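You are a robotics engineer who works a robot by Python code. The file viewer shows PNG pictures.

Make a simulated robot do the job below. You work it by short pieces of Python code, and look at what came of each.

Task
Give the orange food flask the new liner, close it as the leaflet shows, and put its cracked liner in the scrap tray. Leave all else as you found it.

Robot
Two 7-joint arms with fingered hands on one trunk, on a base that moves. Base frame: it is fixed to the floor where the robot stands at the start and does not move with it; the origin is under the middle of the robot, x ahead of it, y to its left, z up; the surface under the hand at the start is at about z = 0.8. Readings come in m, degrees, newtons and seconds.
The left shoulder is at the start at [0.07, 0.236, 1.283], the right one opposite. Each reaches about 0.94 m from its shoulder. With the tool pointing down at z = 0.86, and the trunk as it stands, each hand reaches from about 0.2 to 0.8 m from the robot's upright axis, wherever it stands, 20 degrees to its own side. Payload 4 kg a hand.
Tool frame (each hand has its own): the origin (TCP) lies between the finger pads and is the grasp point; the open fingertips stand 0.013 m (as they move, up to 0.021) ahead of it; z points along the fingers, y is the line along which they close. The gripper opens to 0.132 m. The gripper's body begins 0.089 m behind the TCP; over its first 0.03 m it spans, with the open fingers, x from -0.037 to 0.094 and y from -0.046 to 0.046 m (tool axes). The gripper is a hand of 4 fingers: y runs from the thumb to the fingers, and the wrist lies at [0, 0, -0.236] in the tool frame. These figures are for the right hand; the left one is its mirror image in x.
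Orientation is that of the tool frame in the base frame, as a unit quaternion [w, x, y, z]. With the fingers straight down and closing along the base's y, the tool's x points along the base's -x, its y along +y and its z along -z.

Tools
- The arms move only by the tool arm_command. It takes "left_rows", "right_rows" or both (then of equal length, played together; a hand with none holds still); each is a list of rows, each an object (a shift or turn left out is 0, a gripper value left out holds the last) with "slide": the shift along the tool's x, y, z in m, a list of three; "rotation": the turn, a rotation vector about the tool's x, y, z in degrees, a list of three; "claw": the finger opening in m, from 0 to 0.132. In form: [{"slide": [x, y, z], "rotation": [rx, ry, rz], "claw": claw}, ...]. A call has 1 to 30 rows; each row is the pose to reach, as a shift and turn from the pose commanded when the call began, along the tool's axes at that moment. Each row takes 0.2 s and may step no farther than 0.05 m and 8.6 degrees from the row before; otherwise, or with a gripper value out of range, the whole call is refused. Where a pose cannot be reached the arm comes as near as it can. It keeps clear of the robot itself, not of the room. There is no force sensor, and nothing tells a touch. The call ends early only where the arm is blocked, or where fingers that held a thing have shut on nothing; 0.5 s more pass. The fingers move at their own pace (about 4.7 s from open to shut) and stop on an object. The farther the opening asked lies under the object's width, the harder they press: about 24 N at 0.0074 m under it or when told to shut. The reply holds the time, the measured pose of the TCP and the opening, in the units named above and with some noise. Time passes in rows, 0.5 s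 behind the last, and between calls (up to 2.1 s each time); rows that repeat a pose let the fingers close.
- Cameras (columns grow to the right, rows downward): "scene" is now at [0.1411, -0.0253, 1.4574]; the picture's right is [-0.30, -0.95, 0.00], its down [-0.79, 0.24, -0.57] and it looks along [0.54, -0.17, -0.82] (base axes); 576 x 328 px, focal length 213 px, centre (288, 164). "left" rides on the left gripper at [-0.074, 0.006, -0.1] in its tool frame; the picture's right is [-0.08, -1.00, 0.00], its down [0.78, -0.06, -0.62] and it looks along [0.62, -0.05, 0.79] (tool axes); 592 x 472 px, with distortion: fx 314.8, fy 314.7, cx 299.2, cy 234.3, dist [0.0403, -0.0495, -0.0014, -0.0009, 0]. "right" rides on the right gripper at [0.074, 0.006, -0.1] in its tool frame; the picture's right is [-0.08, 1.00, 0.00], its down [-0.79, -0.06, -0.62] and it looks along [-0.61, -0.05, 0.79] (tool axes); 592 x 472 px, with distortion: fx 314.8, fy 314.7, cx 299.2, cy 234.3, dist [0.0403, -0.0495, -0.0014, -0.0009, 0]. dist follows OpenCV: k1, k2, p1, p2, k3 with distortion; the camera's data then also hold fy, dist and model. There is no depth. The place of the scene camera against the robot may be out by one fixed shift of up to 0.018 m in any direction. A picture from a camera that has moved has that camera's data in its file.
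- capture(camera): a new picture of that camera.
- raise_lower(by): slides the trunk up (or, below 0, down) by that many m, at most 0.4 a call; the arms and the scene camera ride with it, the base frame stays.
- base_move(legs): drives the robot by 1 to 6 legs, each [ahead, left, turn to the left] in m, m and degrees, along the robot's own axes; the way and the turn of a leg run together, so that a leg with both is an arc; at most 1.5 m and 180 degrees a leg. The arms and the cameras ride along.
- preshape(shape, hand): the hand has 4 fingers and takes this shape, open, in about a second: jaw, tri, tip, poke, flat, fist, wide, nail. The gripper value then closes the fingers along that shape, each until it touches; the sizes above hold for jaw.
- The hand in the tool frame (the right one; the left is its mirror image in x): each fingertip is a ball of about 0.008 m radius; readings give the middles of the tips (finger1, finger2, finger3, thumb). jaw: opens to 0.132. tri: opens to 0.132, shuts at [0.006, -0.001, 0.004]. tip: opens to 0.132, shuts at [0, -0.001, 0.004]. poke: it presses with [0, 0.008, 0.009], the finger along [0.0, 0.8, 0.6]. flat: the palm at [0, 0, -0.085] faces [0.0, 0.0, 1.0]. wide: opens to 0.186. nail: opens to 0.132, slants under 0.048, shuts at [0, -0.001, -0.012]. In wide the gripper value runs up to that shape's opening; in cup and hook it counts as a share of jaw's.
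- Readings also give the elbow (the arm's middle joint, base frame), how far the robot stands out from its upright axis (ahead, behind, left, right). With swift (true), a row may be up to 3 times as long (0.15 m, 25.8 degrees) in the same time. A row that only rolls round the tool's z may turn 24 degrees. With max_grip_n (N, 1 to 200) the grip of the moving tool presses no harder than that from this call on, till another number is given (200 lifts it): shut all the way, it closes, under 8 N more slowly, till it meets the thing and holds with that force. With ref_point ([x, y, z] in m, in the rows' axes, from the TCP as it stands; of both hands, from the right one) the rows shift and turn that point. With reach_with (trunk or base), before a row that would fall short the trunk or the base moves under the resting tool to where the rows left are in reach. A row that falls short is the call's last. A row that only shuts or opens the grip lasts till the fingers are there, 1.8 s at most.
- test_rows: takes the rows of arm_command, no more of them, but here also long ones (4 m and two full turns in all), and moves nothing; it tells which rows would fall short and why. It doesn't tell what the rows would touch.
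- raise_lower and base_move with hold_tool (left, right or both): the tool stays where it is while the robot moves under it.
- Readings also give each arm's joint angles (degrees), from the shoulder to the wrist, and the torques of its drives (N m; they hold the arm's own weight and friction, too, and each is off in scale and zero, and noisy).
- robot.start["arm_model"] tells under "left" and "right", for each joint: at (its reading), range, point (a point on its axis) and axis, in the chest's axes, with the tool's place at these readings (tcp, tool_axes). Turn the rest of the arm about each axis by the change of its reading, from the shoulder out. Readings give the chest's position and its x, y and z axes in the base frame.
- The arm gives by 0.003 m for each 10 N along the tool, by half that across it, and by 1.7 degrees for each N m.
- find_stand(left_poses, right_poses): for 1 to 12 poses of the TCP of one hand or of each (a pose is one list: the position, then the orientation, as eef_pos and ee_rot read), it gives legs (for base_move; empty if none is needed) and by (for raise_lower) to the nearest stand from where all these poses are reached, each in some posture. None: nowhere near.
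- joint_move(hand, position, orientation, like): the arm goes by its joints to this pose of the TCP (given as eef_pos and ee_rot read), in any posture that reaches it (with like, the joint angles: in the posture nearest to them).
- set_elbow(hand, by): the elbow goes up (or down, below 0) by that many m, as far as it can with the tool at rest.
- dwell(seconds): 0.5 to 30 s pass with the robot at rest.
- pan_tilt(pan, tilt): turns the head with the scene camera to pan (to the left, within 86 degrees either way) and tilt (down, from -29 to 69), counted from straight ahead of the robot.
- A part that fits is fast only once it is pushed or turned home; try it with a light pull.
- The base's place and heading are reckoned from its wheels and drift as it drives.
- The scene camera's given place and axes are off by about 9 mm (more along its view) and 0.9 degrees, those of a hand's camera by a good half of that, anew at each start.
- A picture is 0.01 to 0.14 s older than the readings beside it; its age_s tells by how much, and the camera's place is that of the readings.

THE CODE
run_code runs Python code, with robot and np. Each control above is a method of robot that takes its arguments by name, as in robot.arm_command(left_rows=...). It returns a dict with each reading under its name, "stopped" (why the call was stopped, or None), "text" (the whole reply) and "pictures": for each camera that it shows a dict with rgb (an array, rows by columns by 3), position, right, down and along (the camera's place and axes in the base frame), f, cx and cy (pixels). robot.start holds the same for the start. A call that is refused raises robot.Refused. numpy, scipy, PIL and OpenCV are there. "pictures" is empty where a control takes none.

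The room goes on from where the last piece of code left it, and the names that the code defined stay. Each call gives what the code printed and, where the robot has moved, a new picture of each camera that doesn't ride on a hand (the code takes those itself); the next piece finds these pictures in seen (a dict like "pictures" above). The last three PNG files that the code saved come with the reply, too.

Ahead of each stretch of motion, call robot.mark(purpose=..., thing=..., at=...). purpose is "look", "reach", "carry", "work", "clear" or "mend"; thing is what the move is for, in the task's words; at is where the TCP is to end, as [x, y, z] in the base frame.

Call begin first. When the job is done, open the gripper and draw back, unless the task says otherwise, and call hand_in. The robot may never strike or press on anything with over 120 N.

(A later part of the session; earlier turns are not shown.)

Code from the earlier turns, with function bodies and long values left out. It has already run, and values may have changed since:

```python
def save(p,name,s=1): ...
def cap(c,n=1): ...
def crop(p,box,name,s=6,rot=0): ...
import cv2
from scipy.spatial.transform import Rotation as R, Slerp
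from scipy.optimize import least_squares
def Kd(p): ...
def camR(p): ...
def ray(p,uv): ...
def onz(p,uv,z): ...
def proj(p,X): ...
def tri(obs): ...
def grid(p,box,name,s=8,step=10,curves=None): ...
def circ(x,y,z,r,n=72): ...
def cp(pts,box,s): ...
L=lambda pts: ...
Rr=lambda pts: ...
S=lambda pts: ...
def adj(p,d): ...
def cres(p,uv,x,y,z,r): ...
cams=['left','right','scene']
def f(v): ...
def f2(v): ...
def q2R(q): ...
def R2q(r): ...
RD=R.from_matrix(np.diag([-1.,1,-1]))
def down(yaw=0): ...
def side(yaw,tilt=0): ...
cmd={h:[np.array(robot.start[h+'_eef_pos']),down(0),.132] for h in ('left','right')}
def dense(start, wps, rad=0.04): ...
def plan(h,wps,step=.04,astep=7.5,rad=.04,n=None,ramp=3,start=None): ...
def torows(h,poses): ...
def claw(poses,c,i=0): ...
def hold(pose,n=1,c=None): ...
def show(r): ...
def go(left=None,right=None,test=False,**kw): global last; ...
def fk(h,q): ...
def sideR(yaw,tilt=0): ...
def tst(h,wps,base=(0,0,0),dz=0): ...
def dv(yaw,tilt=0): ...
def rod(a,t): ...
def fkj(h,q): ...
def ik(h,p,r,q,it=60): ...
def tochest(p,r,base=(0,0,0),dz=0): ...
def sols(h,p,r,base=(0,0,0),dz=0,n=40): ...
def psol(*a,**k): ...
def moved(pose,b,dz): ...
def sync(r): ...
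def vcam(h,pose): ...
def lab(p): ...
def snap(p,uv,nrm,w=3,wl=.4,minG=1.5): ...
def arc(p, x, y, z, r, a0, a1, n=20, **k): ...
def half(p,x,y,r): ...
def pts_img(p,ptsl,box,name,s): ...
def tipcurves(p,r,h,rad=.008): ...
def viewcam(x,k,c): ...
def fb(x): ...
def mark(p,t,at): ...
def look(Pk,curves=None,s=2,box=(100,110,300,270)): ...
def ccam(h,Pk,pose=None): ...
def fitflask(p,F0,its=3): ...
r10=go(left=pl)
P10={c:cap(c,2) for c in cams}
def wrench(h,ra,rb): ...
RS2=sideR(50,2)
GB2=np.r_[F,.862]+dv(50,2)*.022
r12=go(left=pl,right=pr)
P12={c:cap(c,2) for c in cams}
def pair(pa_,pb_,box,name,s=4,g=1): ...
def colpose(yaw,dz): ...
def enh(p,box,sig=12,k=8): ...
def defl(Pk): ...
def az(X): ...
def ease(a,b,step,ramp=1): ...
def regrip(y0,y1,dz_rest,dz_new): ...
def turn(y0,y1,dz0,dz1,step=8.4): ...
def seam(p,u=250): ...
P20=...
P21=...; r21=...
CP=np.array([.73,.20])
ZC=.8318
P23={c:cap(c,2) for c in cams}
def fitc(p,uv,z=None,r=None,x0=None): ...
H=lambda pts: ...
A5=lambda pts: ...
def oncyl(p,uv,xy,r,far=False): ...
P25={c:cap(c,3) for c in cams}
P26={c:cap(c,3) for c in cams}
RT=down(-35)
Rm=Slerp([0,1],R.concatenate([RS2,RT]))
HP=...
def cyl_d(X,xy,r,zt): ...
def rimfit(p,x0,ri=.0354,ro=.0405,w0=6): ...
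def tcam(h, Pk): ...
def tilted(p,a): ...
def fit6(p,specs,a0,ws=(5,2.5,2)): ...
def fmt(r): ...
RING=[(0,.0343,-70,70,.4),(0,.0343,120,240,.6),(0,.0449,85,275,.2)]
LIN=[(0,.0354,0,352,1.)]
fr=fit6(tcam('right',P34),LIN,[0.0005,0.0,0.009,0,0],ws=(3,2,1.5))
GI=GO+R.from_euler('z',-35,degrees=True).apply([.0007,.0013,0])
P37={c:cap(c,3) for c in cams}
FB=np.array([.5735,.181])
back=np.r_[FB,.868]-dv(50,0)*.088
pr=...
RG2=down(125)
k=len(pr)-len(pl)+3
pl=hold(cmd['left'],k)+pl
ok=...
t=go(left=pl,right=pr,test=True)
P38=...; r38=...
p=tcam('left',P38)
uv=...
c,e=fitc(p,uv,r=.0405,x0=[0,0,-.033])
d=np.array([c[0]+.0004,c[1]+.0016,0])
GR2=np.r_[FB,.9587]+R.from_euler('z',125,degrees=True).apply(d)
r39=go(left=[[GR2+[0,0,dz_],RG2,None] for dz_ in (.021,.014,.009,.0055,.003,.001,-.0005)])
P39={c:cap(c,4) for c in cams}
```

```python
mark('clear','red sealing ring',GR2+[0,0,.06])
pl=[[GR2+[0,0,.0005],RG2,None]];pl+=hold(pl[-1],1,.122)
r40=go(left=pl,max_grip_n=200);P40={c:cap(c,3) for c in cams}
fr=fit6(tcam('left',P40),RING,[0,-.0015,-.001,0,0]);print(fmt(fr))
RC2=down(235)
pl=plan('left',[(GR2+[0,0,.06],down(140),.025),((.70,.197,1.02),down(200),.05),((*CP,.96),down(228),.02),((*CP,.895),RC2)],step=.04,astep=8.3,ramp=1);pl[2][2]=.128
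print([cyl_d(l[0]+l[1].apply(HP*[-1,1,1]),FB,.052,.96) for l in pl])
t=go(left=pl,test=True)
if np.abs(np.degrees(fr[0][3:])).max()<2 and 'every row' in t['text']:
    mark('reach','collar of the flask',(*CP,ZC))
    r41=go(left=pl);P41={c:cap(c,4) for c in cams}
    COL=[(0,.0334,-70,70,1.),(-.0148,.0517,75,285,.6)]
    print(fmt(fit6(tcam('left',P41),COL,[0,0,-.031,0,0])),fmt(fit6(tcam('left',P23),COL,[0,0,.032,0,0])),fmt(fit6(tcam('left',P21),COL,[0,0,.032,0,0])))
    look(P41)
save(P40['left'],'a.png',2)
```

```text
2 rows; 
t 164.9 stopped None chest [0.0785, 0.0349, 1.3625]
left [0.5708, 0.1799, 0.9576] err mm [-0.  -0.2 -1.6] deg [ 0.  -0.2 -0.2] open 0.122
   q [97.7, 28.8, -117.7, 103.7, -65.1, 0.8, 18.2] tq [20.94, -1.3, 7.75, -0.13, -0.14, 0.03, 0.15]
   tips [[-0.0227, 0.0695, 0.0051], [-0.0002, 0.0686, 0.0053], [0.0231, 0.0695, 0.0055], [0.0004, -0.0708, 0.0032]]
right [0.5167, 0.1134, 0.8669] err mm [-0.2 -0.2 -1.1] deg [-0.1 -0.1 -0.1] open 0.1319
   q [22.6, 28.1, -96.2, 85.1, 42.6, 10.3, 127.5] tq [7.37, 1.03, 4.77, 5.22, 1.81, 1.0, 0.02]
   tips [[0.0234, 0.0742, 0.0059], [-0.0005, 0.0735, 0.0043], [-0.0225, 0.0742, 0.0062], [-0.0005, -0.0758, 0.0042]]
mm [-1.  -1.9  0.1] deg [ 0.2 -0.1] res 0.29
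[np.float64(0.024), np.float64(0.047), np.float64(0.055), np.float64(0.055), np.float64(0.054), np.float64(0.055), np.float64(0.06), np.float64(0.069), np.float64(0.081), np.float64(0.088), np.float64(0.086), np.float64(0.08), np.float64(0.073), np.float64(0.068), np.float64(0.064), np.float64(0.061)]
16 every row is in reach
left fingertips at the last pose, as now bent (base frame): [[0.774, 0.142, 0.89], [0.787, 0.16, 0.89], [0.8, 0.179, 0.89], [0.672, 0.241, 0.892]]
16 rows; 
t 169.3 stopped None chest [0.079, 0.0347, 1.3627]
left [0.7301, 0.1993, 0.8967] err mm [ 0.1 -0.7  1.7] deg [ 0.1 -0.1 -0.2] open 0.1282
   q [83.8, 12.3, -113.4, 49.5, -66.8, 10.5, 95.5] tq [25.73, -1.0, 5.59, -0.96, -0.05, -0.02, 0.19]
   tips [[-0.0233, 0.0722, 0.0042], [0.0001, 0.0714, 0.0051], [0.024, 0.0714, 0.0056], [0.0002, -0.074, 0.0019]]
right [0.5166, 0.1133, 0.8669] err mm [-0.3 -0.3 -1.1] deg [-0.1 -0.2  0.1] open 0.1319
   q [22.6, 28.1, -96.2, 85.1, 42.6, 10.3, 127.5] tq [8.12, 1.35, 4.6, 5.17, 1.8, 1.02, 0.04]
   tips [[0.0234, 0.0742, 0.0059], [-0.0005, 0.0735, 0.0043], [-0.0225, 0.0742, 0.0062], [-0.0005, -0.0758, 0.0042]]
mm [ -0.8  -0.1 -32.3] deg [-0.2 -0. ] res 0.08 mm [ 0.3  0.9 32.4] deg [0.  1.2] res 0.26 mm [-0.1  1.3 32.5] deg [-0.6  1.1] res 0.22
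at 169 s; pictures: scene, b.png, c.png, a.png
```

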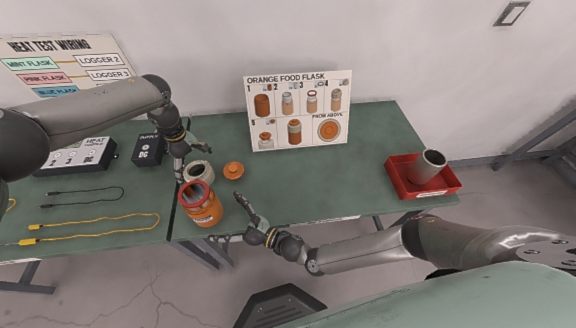

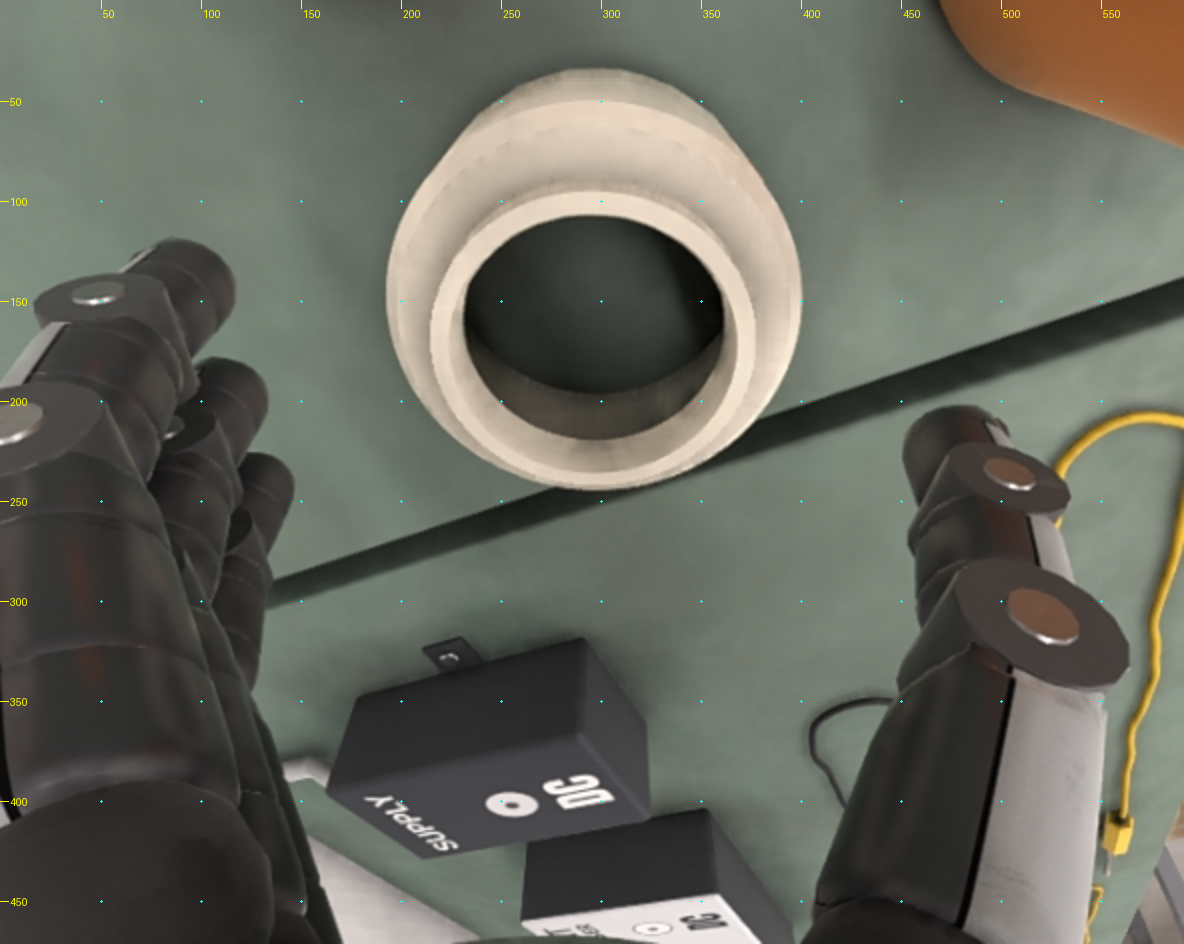

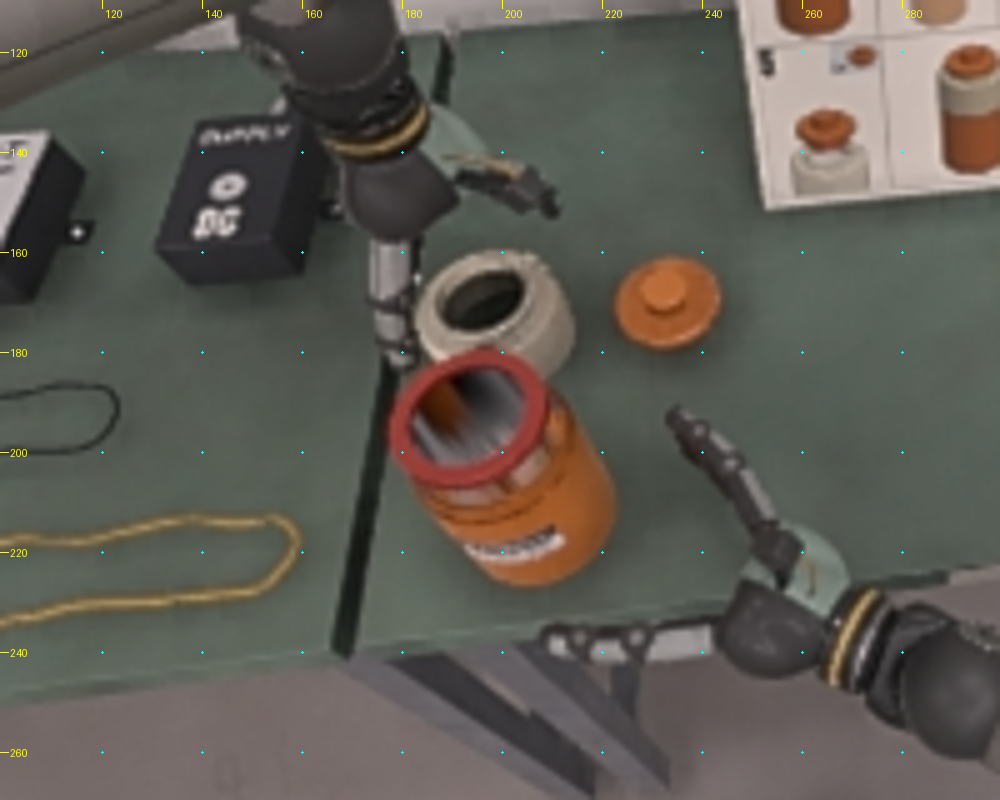

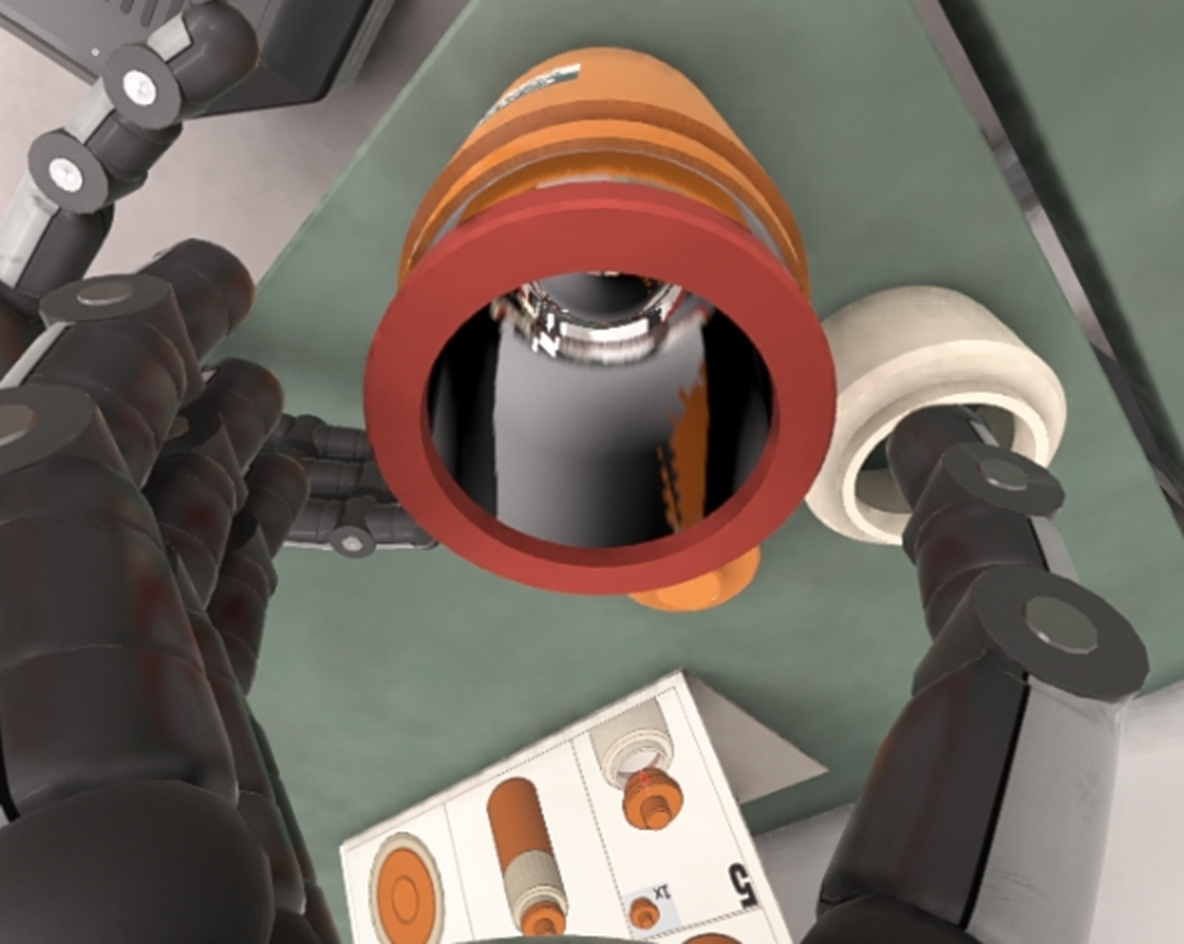

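```python
yawR=lambda y:R.from_euler('z',y,degrees=True)
GC2=np.r_[CP,.831]+yawR(235).apply([-.0008,-.0005,0])
pl=plan('left',[(GC2,RC2)],step=.022,ramp=1);pl+=hold(pl[-1],1)+hold(pl[-1],2,0.)
r42=go(left=pl);P42={c:cap(c,3) for c in cams}
fr=fit6(tcam('left',P42),COL,[0,0,.032,0,0]);print(fmt(fr))
F=np.array([.572,.1807]);RC3=down(270)
if .09<r42['left_opening']<.099:
    mark('carry','collar of the flask',(*F,.953))
    pl=[[GC2+[0,0,d],RC2,None] for d in (.005,.02)]
    pl+=plan('left',[(GC2+[0,0,.2],down(250),.05),((*F,1.035),RC3,.03),((*F,1.003),RC3)],step=.04,ramp=1,start=pl[-1])
    t=go(left=pl,test=True)
    if 'every row' in t['text']:
        r43=go(left=pl);P43={c:cap(c,4) for c in cams}
        p=tcam('left',P43);fr=fit6(p,COL,fr[0]);print(fmt(fr));defl(P43)
        look(P43)
```

```text
7 rows; 
t 173.0 stopped None chest [0.079, 0.0345, 1.3627]
left [0.7317, 0.2013, 0.8321] err mm [1.7 0.4 1.1] deg [ 0.1 -0.1 -0.2] open 0.0932
   q [76.4, 6.4, -116.5, 35.9, -61.7, 13.0, 90.8] tq [25.84, -1.24, 3.76, -1.81, -0.05, 0.01, 0.17]
   tips [[-0.0226, 0.0525, 0.0048], [0.0004, 0.0579, 0.0057], [0.0233, 0.0519, 0.0055], [0.0002, -0.0573, 0.0042]]
right [0.5167, 0.1132, 0.8669] err mm [-0.2 -0.4 -1.1] deg [-0.1 -0.2  0.1] open 0.1319
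   q [22.6, 28.1, -96.2, 85.1, 42.6, 10.3, 127.5] tq [8.18, 0.45, 4.44, 5.02, 1.82, 1.03, 0.06]
   tips [[0.0234, 0.0742, 0.0059], [-0.0005, 0.0735, 0.0043], [-0.0225, 0.0742, 0.0062], [-0.0005, -0.0758, 0.0042]]
mm [ 0.3  1.3 32.8] deg [-1.   0.7] res 0.35
12 every row is in reach
left fingertips at the last pose, as now bent (base frame): [[0.625, 0.158, 0.998], [0.63, 0.181, 0.998], [0.624, 0.204, 0.998], [0.514, 0.181, 0.998]]
12 rows; 
t 175.9 stopped None chest [0.0796, 0.0347, 1.3629]
left [0.5702, 0.1822, 1.0016] err mm [-1.8  1.5 -1.4] deg [ 0.2  0.2 -0.2] open 0.0932
   q [101.8, 30.6, -114.6, 106.7, -69.5, 4.4, 164.6] tq [20.29, -1.24, 7.62, 0.16, -0.08, -0.1, 0.14]
   tips [[-0.0226, 0.0525, 0.0048], [0.0004, 0.0579, 0.0057], [0.0233, 0.0519, 0.0055], [-0.0001, -0.0574, 0.0045]]
right [0.5175, 0.1134, 0.8667] err mm [ 0.6 -0.2 -1.3] deg [-0.  -0.  -0.1] open 0.1319
   q [22.6, 28.1, -96.2, 85.1, 42.6, 10.2, 127.6] tq [7.59, 1.02, 4.47, 5.59, 1.98, 1.08, 0.0]
   tips [[0.0234, 0.0742, 0.0059], [-0.0005, 0.0735, 0.0043], [-0.0225, 0.0742, 0.0062], [-0.0005, -0.0758, 0.0042]]
mm [ 0.2  1.4 33. ] deg [-0.9  1.5] res 0.52
left cam defl [ 0.18  0.12 -0.15] [-2.4  1.4 -0.2]
right cam defl [-0.07 -0.12 -0.06] [-0.1  0.2 -1.9]
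at 176 s; pictures: scene, a.png, b.png, c.png
```

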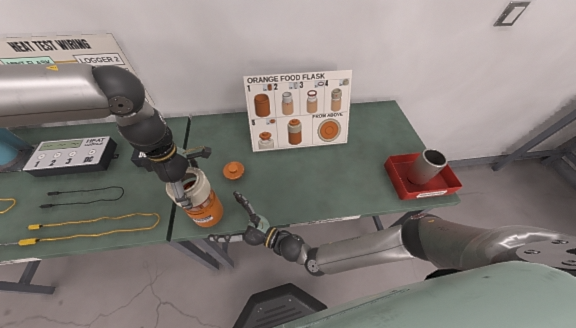

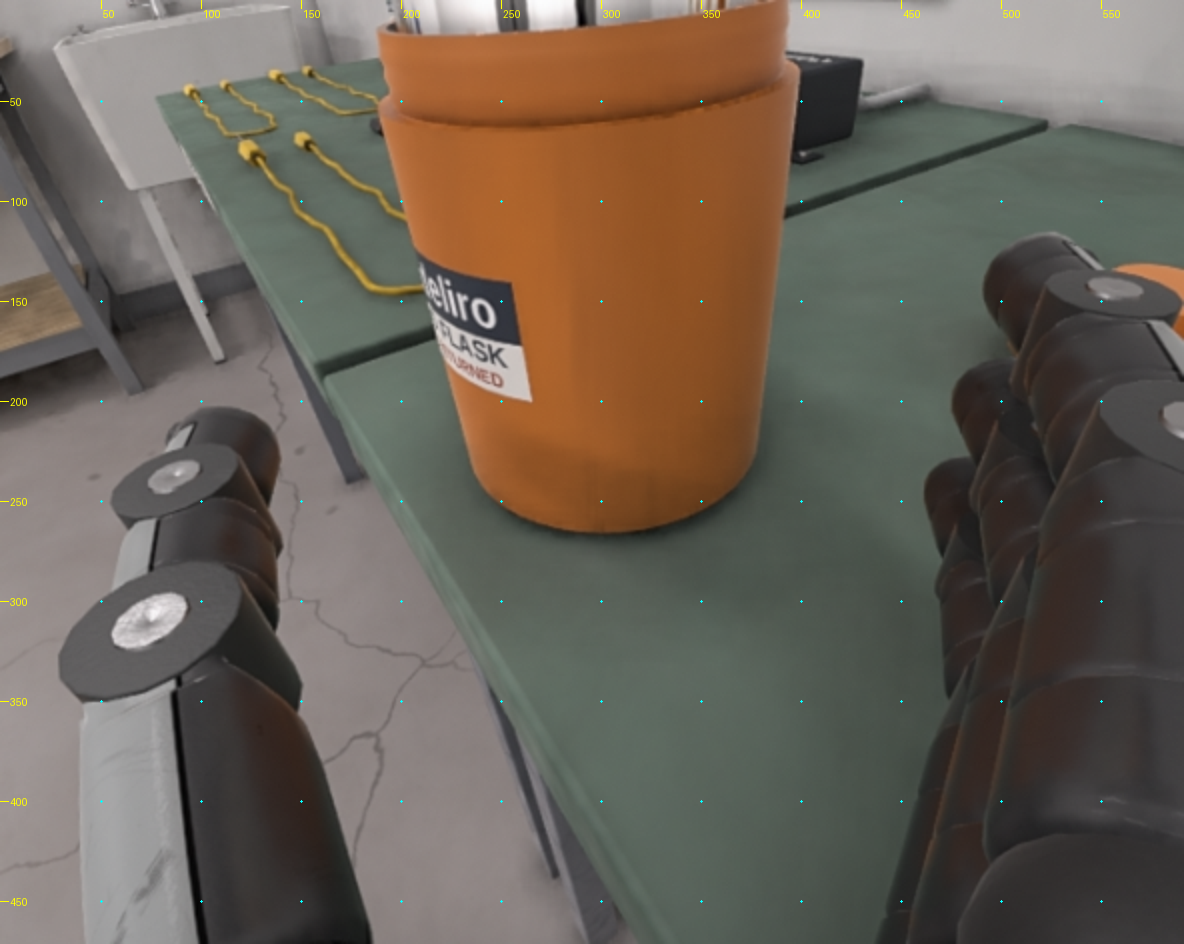

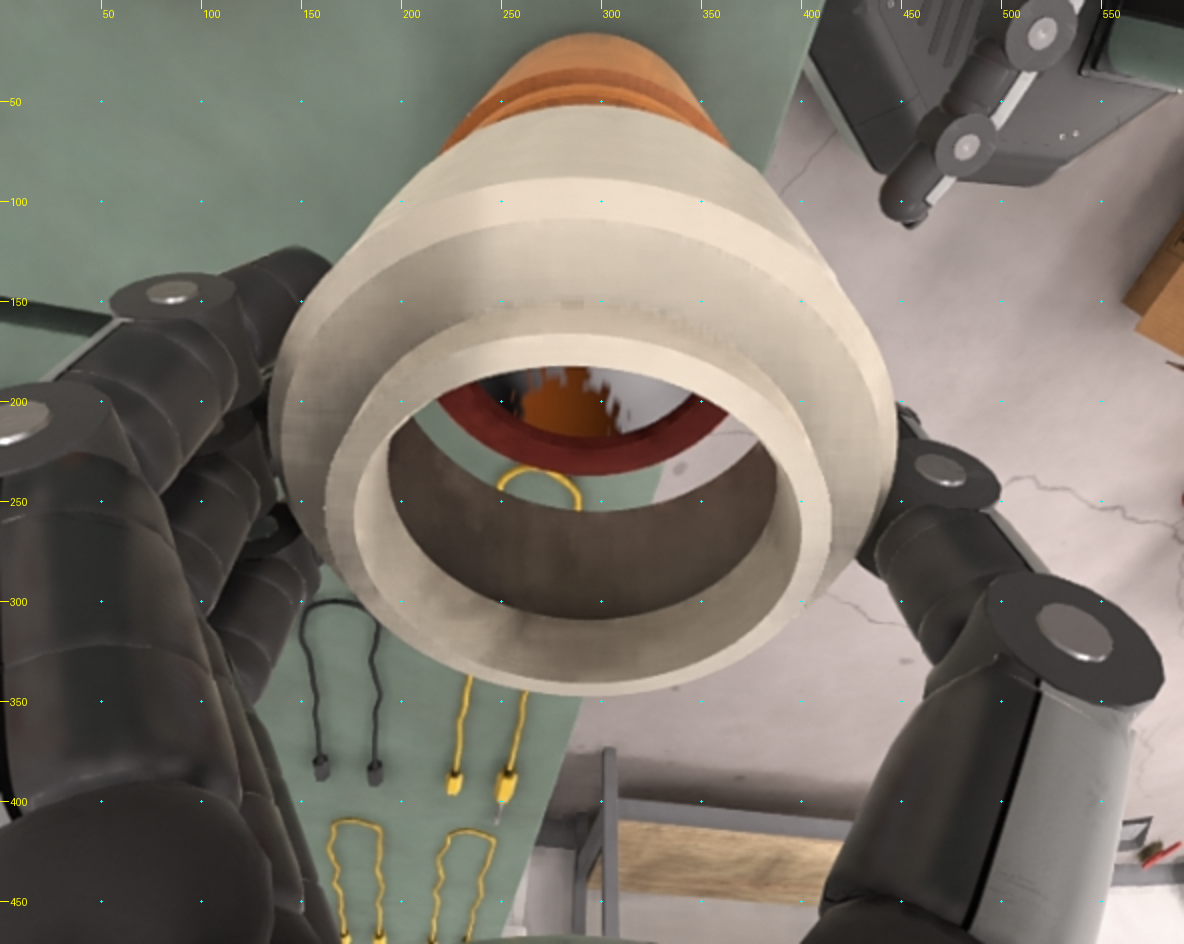

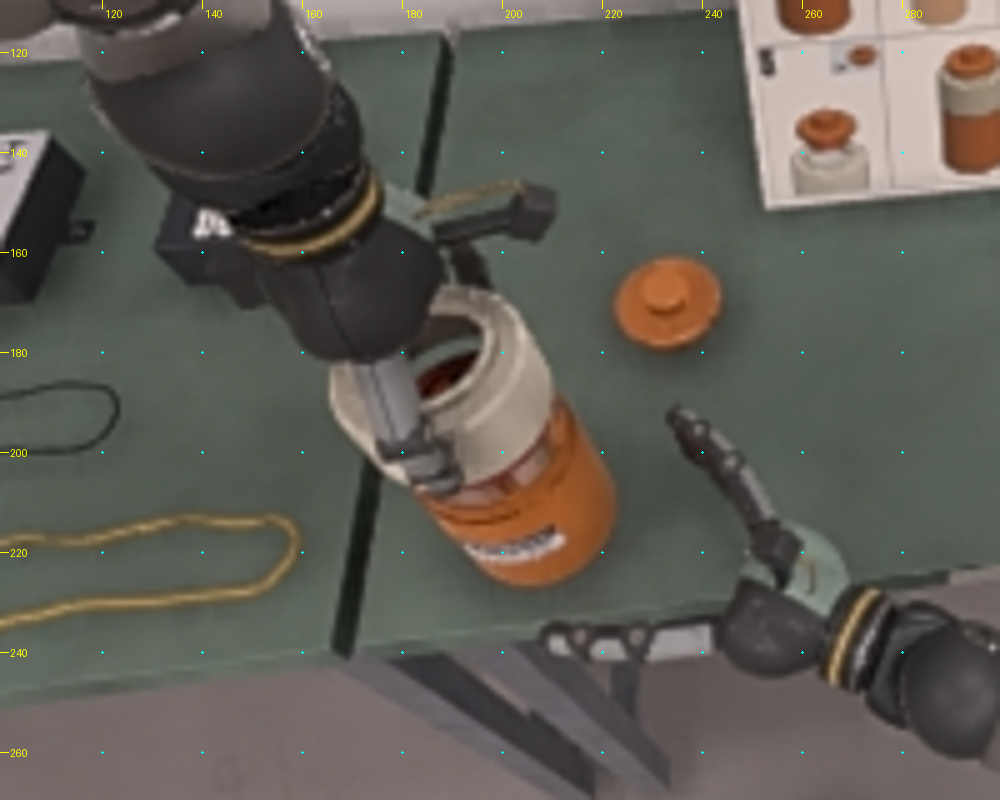

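```python
def fitxy(p,z,r,a0,a1,c0=(0,0),ws=(4,2),wl=1,n=16,**k):
    c=np.array(c0,float)
    for w in ws:
        uv=arc(p,*c,z,r,a0,a1,n,w=w,wl=wl,**k)
        s=least_squares(lambda a:cres(p,uv,a[0],a[1],z,r),c,loss='cauchy',f_scale=.5,x_scale=.001);c=s.x
    return (c*1e3).round(1),len(uv),np.median(abs(s.fun)).round(2)
COL2=COL+[(-.0638,.0521,-40,40,.3),(-.0148,.0517,-40,40,1.)]
for nm,Pk in (('P10',P10),('P12',P12),('P21',P21),('P23',P23),('P42',P42),('P43',P43)):print(nm,fmt(fit6(tcam('left',Pk),COL2,[0,0.001,.032,0,0],ws=(3,2,2))))
p=tcam('left',P43)
print('collar bottom',fitxy(p,-.031,.0521,-40,40,(0,.001),wl=.3),'inner far',fitxy(p,-.031,.0495,145,215,(0,.001)))
print('ring far',fitxy(p,.958-1.002,.0449,135,225,(0,.001),wl=.5))
print('shoulder',fitxy(p,.910-1.002,.0512,-40,40,(0.001,.001),ws=(2.5,2)),'bb',fitxy(p,.804-1.002,.0512,-40,40,(0,.001),wl=.1))
p=tcam('left',P21);print('P21 collar bottom',fitxy(p,-.0313,.0521,-40,40,(0,.001),wl=.3),'ring far',fitxy(p,.958-.957,.0449,150,210,(0,.001),wl=.5),'bb',fitxy(p,.804-.957,.0512,-15,40,(0,.001),wl=.1))
```

```text
P10 mm [-0.3  1.4 30.9] deg [-0.2  1. ] res 0.25
P12 mm [-0.4  1.5 30.9] deg [-0.1  1. ] res 0.26
P21 mm [ 0.   1.3 32.5] deg [-0.6  0.7] res 0.26
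P23 mm [ 0.4  0.9 32.4] deg [0.1 1. ] res 0.24
P42 mm [ 0.3  1.3 32.8] deg [-0.9  0.4] res 0.19
P43 mm [ 0.4  1.4 32.7] deg [-0.9  0.3] res 0.17
collar bottom (array([0.1, 0.5]), 16, np.float64(0.11)) inner far (array([ 3. , -0.4]), 16, np.float64(0.06))
ring far (array([0.5, 1.6]), 16, np.float64(0.1))
shoulder (array([0.2, 2.4]), 15, np.float64(0.13)) bb (array([0.8, 2.5]), 16, np.float64(0.08))
P21 collar bottom (array([-0.7,  0.7]), 15, np.float64(0.16)) ring far (array([-1. ,  0.9]), 16, np.float64(0.09)) bb (array([-1. ,  0.6]), 9, np.float64(0.01))
at 176 s; pictures: none, as the robot has not moved
```

```python
pq=ccam('right',P20,[GB2,RS2]);print([oncyl(pq,[(250,v_)],np.array([.5735,.1825]),.0521)[2] for v_ in (274,264,258,250,240,230,219,208,141)])
FC=F+yawR(270).apply([.0004,.0022,0])[:2];print(FC)
TL=R.from_rotvec(np.radians([.7,.4,0]));OFF=np.array([.00025,.00095,0])
def scr(yaw,z):
    M=yawR(yaw)*TL;return [np.r_[FC,z]-M.apply(OFF),M*RD,None]
mark('carry','collar of the flask',(*FC,.95))
r44=go(left=[scr(270,z) for z in (.999,.992,.983,.974,.966,.960,.956,.953,.951,.949)]);P44={c:cap(c,4) for c in cams}
print(wrench('left',[r10,r12,r21],r44));print(fmt(fit6(tcam('left',P44),COL2,[0,0.001,.032,0,0],ws=(3,2,2))));defl(P44)
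look(P44);pair(P43['right'],P44['right'],(180,0,410,90),'c.png',4)
```

```text
[np.float64(0.9118), np.float64(0.9133), np.float64(0.9141), np.float64(0.9151), np.float64(0.9164), np.float64(0.9175), np.float64(0.9188), np.float64(0.9199), np.float64(0.9257)]
[0.5742 0.1803]
10 rows; 
t 178.1 stopped None chest [0.0774, 0.035, 1.3624]
left [0.5721, 0.1816, 0.9503] err mm [-1.2  1.   1.3] deg [-0.1 -0.3 -0.2] open 0.093
   q [95.9, 29.2, -116.5, 103.2, -65.9, -1.4, 162.6] tq [18.91, -1.75, 7.18, -0.31, 0.51, -0.22, 0.13]
   tips [[-0.0226, 0.0525, 0.0048], [0.0004, 0.0579, 0.0057], [0.0233, 0.0519, 0.0055], [-0.0007, -0.0579, 0.004]]
right [0.5155, 0.113, 0.8675] err mm [-1.4 -0.6 -0.5] deg [-0.  -0.2 -0.1] open 0.1319
   q [22.6, 28.1, -96.2, 85.1, 42.6, 10.3, 127.6] tq [7.82, 0.09, 4.57, 5.02, 1.83, 1.07, 0.07]
   tips [[0.0234, 0.0742, 0.0059], [-0.0005, 0.0735, 0.0043], [-0.0225, 0.0742, 0.0062], [-0.0005, -0.0758, 0.0042]]
(array([ 1.7, -2.3, -5.4]), array([ 0.43,  0.01,  0.29, -0.02, -0.  , -0.01, -0.  ]), array([-1.54, -0.7 , -0.34, -0.39,  0.86, -0.15, -0.01]))
mm [ 0.5  1.3 32.9] deg [-1.   0.5] res 0.23
left cam defl [-0.09 -0.48 -0.23] [-1.   1.1  3.7]
right cam defl [-0.23 -0.07 -0.08] [-1.9 -0.2 -1.8]
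at 178 s; pictures: scene, a.png, b.png, c.png
```

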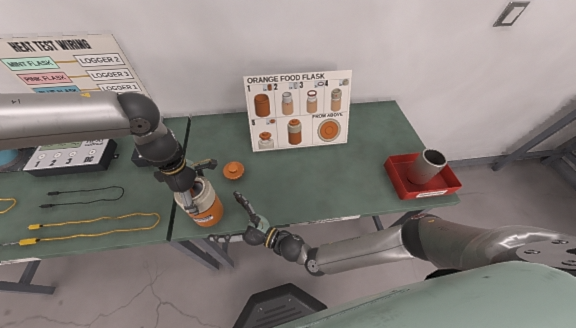

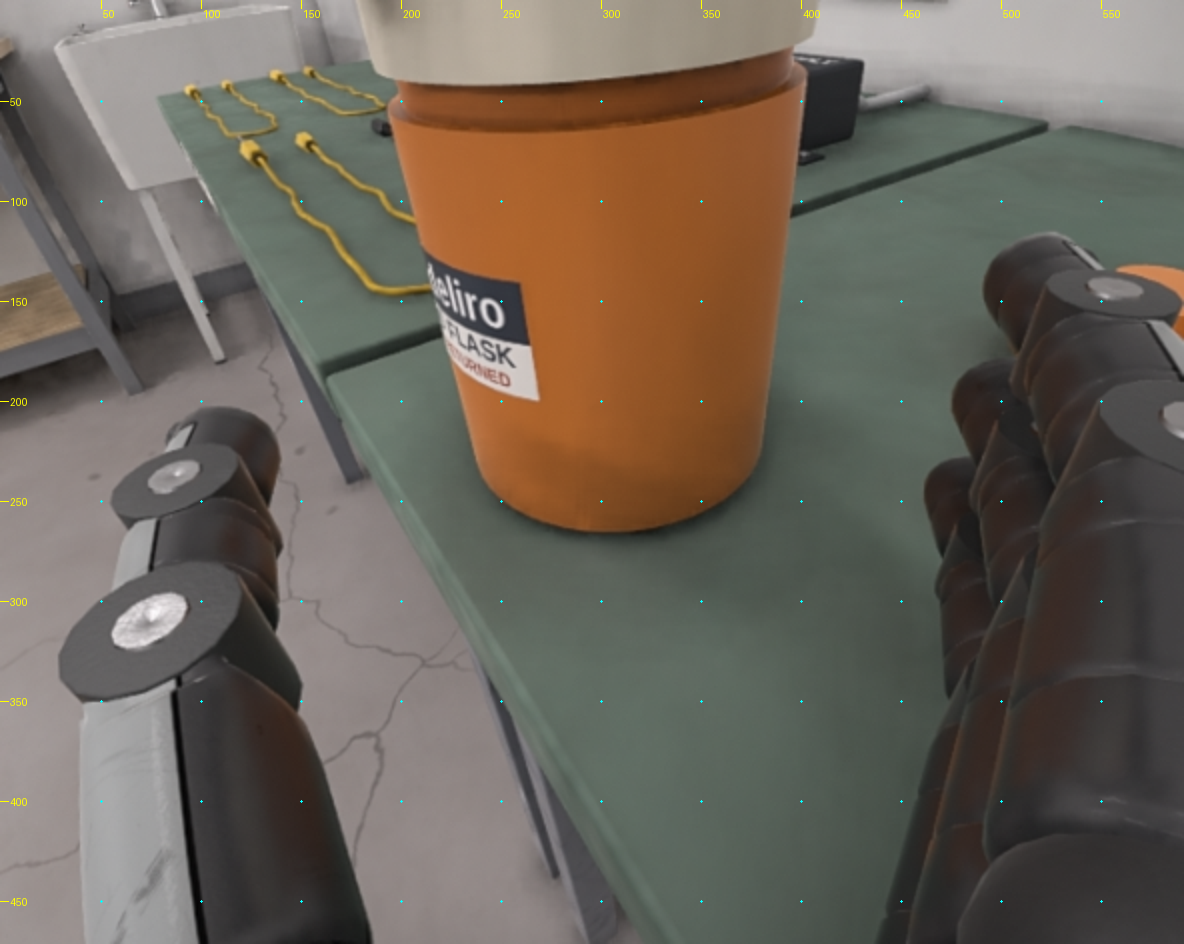

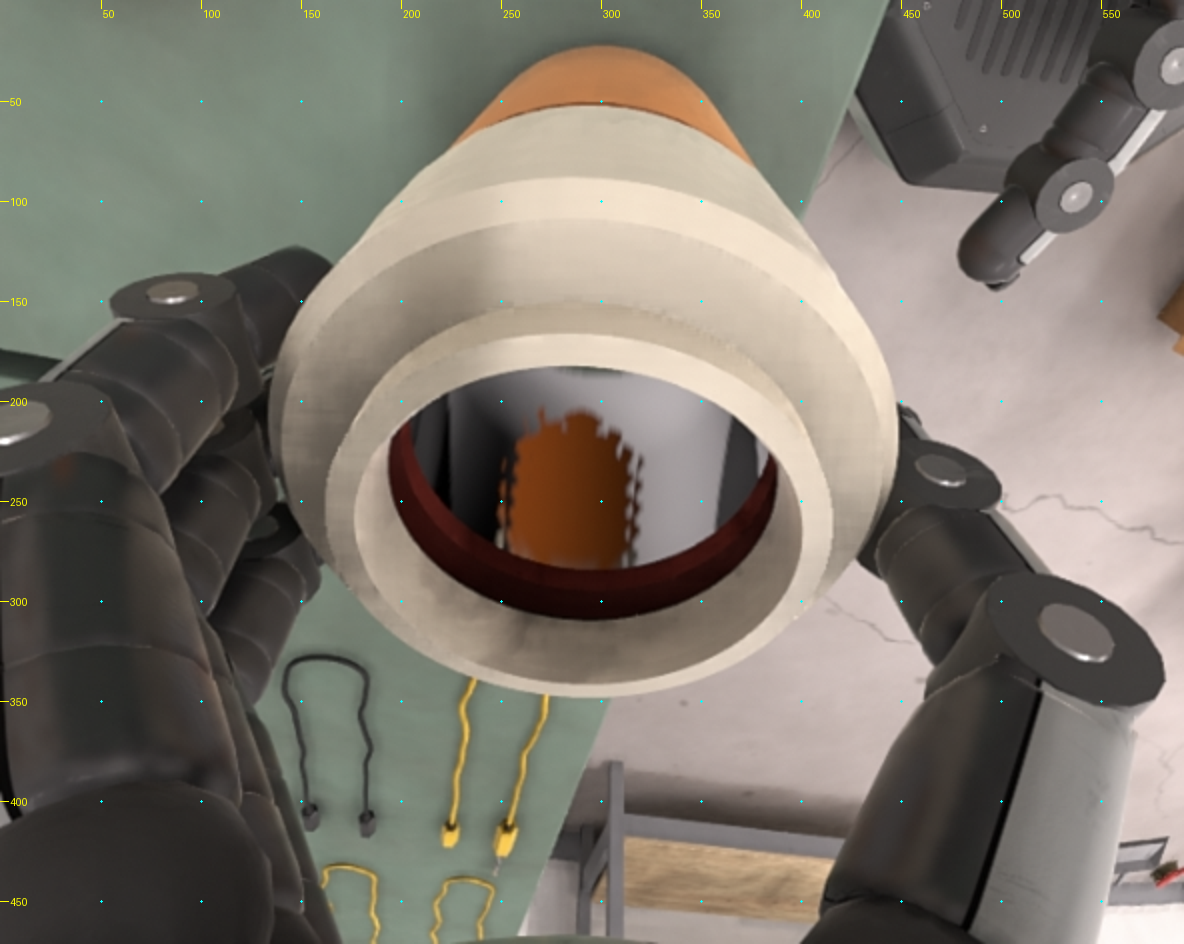

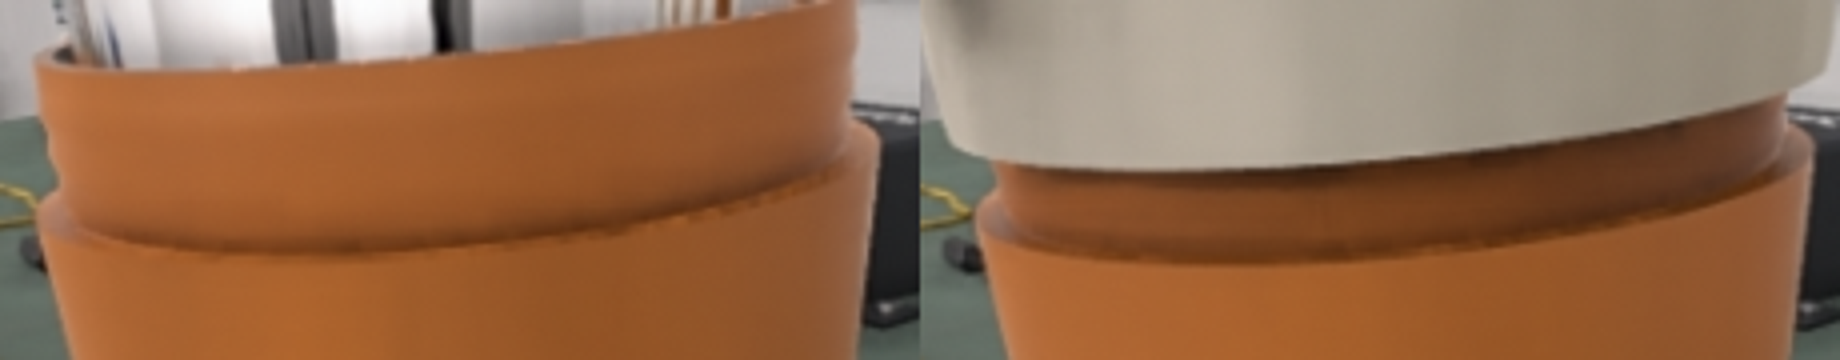

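```python
def gap(Pk,u=290):
    Lb=lab(Pk['right'])[:110,u-6:u+7].mean(1);i=int(np.argmax(Lb[:,1]>9));return i
def label(Pk):
    g=Pk['right']['rgb'].astype(np.float32).mean(2);t=P44['right']['rgb'].astype(np.float32).mean(2)[140:202,235:275]
    m=cv2.matchTemplate(g,t,cv2.TM_CCOEFF_NORMED);_,mx,_,loc=cv2.minMaxLoc(m);return loc,round(mx,2)
mark('work','collar of the flask',(*FC,.943))
zs=lambda tot:.9487-.004*tot/360
r45=go(left=[scr(y,zs(270-y)) for y in ease(270,175,8.4)]);P45={c:cap(c,3) for c in cams}
print(wrench('left',[r10,r12,r21],r45));print(gap(P44),gap(P45),label(P44),label(P45));defl(P45)
look(P45,s=1.5);pair(P44['right'],P45['right'],(170,0,420,280),'c.png',3)
```

```text
13 rows; 
t 181.0 stopped None chest [0.0778, 0.0343, 1.364]
left [0.5752, 0.1804, 0.9504] err mm [ 0.7 -0.8  2.8] deg [-0.3 -0.3  0.3] open 0.0927
   q [102.2, 26.6, -126.4, 103.9, -56.3, 3.1, 70.1] tq [18.02, -1.9, 5.13, -0.25, -0.03, 0.32, 0.19]
   tips [[-0.0226, 0.0525, 0.0048], [0.0004, 0.0579, 0.0057], [0.0233, 0.0519, 0.0055], [-0.0003, -0.0587, 0.0028]]
right [0.5156, 0.1129, 0.8674] err mm [-1.3 -0.7 -0.6] deg [-0.1 -0.2  0.1] open 0.1319
   q [22.6, 28.0, -96.2, 84.9, 42.6, 10.4, 127.6] tq [7.63, 1.0, 4.3, 5.11, 1.84, 1.01, 0.04]
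   tips [[0.0234, 0.0742, 0.0059], [-0.0005, 0.0735, 0.0043], [-0.0225, 0.0742, 0.0062], [-0.0005, -0.0758, 0.0042]]
(array([-0.2, -0.9, -7.4]), array([ 0.43,  0.02,  0.27, -0.04,  0.01, -0.  , -0.  ]), array([-2.43, -0.85, -2.39, -0.33,  0.32,  0.39,  0.05]))
41 45 ((235, 140), 1.0) ((220, 134), 0.62)
left cam defl [-0.39 -0.31  0.14] [-0.8 -1.5  2.2]
right cam defl [-0.2  -0.07 -0.07] [-1.8 -0.3 -1.9]
at 181 s; pictures: scene, a.png, b.png, c.png
```

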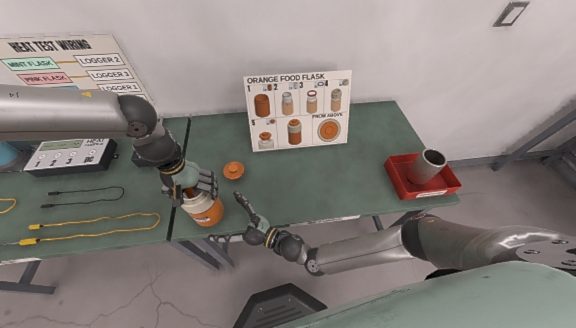

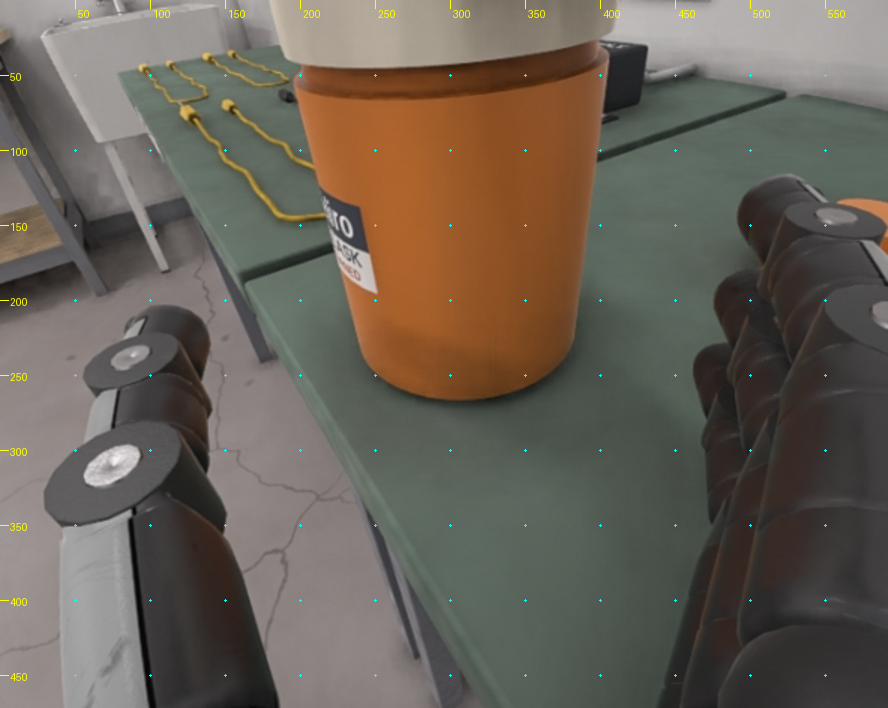

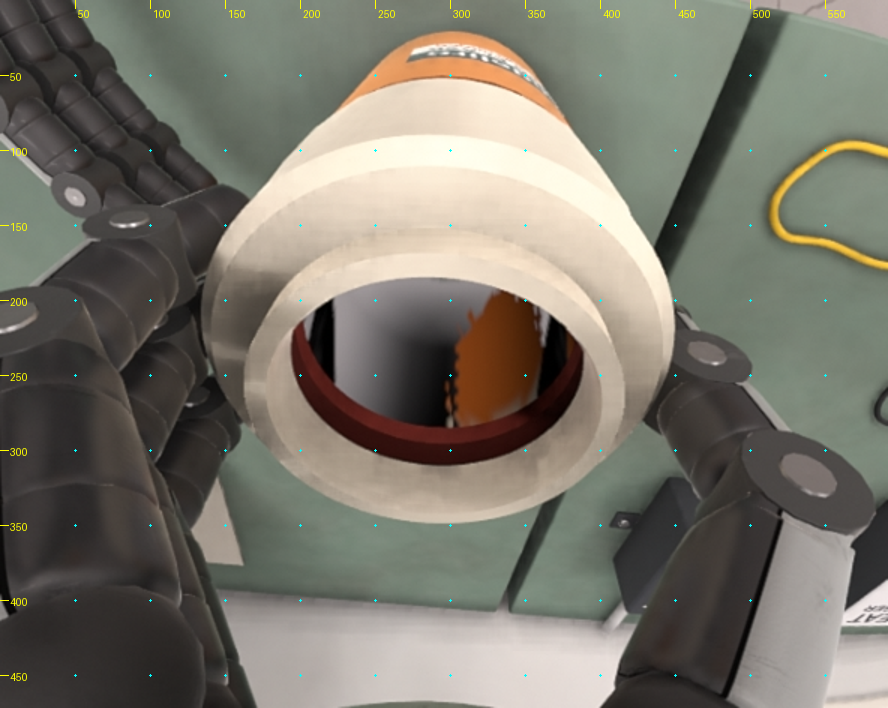

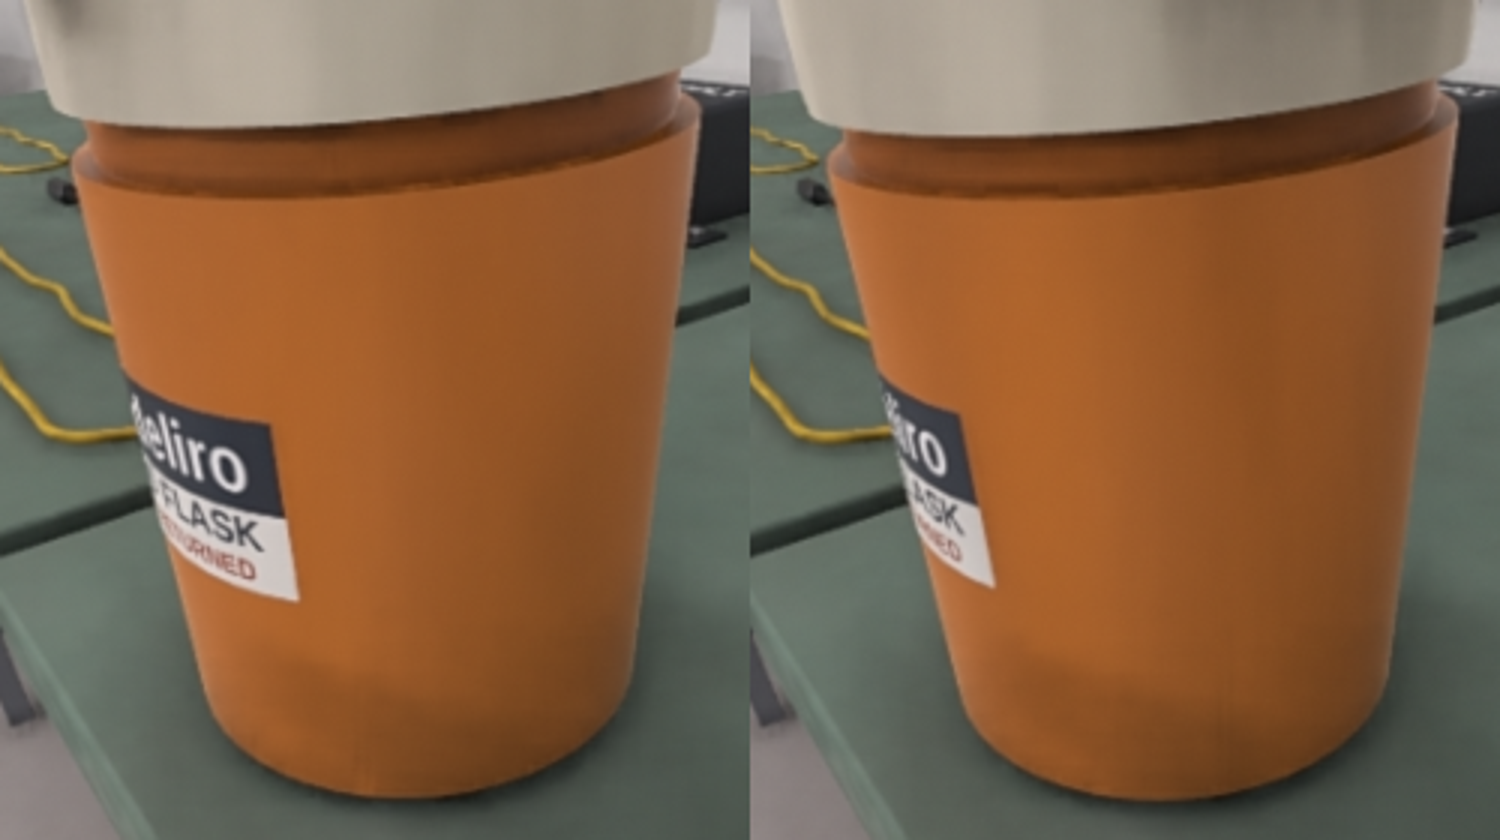

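```python
p=ccam('right',P45)
b1=fitxy(p,.805,.0512,-60,60,FC,wl=.1);b2=fitxy(p,.9215,.0521,-65,65,FC,wl=.1,ws=(6,3,2));print(b1,b2)
uv=arc(p,*FC,.9205,.0521,-70,70,30,w=6,wl=.1);print(fitc(p,uv,r=.0521,x0=[*FC,.92]))
FH=b1[0]/1e3
RS3=sideR(50,-2);GB3=np.r_[FH,.865]+dv(50,-2)*.007
assert np.linalg.norm(FH-FC)<.004
pr=plan('right',[(GB3,RS3)],step=.03,ramp=2);pr+=hold(pr[-1],1)+hold(pr[-1],3,0.)
t=go(right=pr,test=True)
if 'every row' in t['text']:
    mark('reach','flask body',GB3)
    r46=go(right=pr);P46={c:cap(c,3) for c in cams}
    print(wrench('left',[r10,r12,r21],r46),wrench('right',[r12,r21],r46));defl(P46)
    look(P46,s=1.5)
    go(left=[scr(y,zs(258-y)) for y in ease(175,-55,8.4)],test=True)
```

```text
(array([575. , 180.3]), 16, np.float64(0.1)) (array([574.2, 175.9]), 14, np.float64(0.15))
(array([0.5767, 0.1816, 0.9205, 0.0521]), np.float64(0.26))
10 every row is in reach
right fingertips at the last pose, as now bent (base frame): [[0.639, 0.142, 0.888], [0.639, 0.142, 0.865], [0.64, 0.143, 0.842], [0.523, 0.238, 0.864]]
10 rows; 
t 185.4 stopped None chest [0.0784, 0.0339, 1.3628]
left [0.5751, 0.1804, 0.9503] err mm [ 0.6 -0.8  2.7] deg [-0.4 -0.3  0.2] open 0.0927
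   q [102.3, 26.5, -126.4, 104.0, -56.4, 3.1, 70.1] tq [18.03, -1.36, 4.89, -0.25, -0.1, -0.06, 0.21]
   tips [[-0.0226, 0.0525, 0.0048], [0.0004, 0.0579, 0.0057], [0.0233, 0.0519, 0.0055], [-0.0003, -0.0587, 0.0028]]
right [0.5778, 0.1862, 0.8641] err mm [-1.7  0.5 -1.1] deg [-0.  -0.2 -0.1] open 0.0951
   q [25.0, 12.8, -92.0, 65.6, 40.6, 15.3, 132.7] tq [9.62, -3.32, 4.27, 5.77, 2.01, 1.33, 0.01]
   tips [[0.0225, 0.0554, 0.0058], [0.0008, 0.0549, 0.0049], [-0.022, 0.0548, 0.0044], [-0.0002, -0.0545, 0.0045]]
(array([ 0.8, -0.4, -8.4]), array([ 0.43,  0.02,  0.27, -0.04,  0.01, -0.  , -0.  ]), array([-2.42, -0.31, -2.63, -0.33,  0.25,  0.01,  0.07])) (array([-4. , -0.8,  1.1]), array([ 0.43, -0.35,  0.26,  0.38,  0.21,  0.17, -0.  ]), array([-1.56, -0.12, -1.28,  1.2 , -0.36,  0.57,  0.04]))
left cam defl [-0.34 -0.26  0.02] [-0.7 -1.4  2.2]
right cam defl [-0.16 -0.09 -0.13] [-1.8  1.2 -2. ]
29 left hand would fall short: row 23, 24, 25, 26, 27, 28, 29 (row 23: joint 5, 7 at its end (1 is at the shoulder); short by 0.001 m and 63.0 degrees; another posture of the arm reaches the last pose; with reach_with the robot looks for a place from which the rows are in reach)
left fingertips at the last pose, as now bent (base frame): [[0.63, 0.192, 0.94], [0.621, 0.214, 0.941], [0.603, 0.229, 0.941], [0.526, 0.147, 0.941]]
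at 185 s; pictures: scene, a.png, b.png, c.png
```

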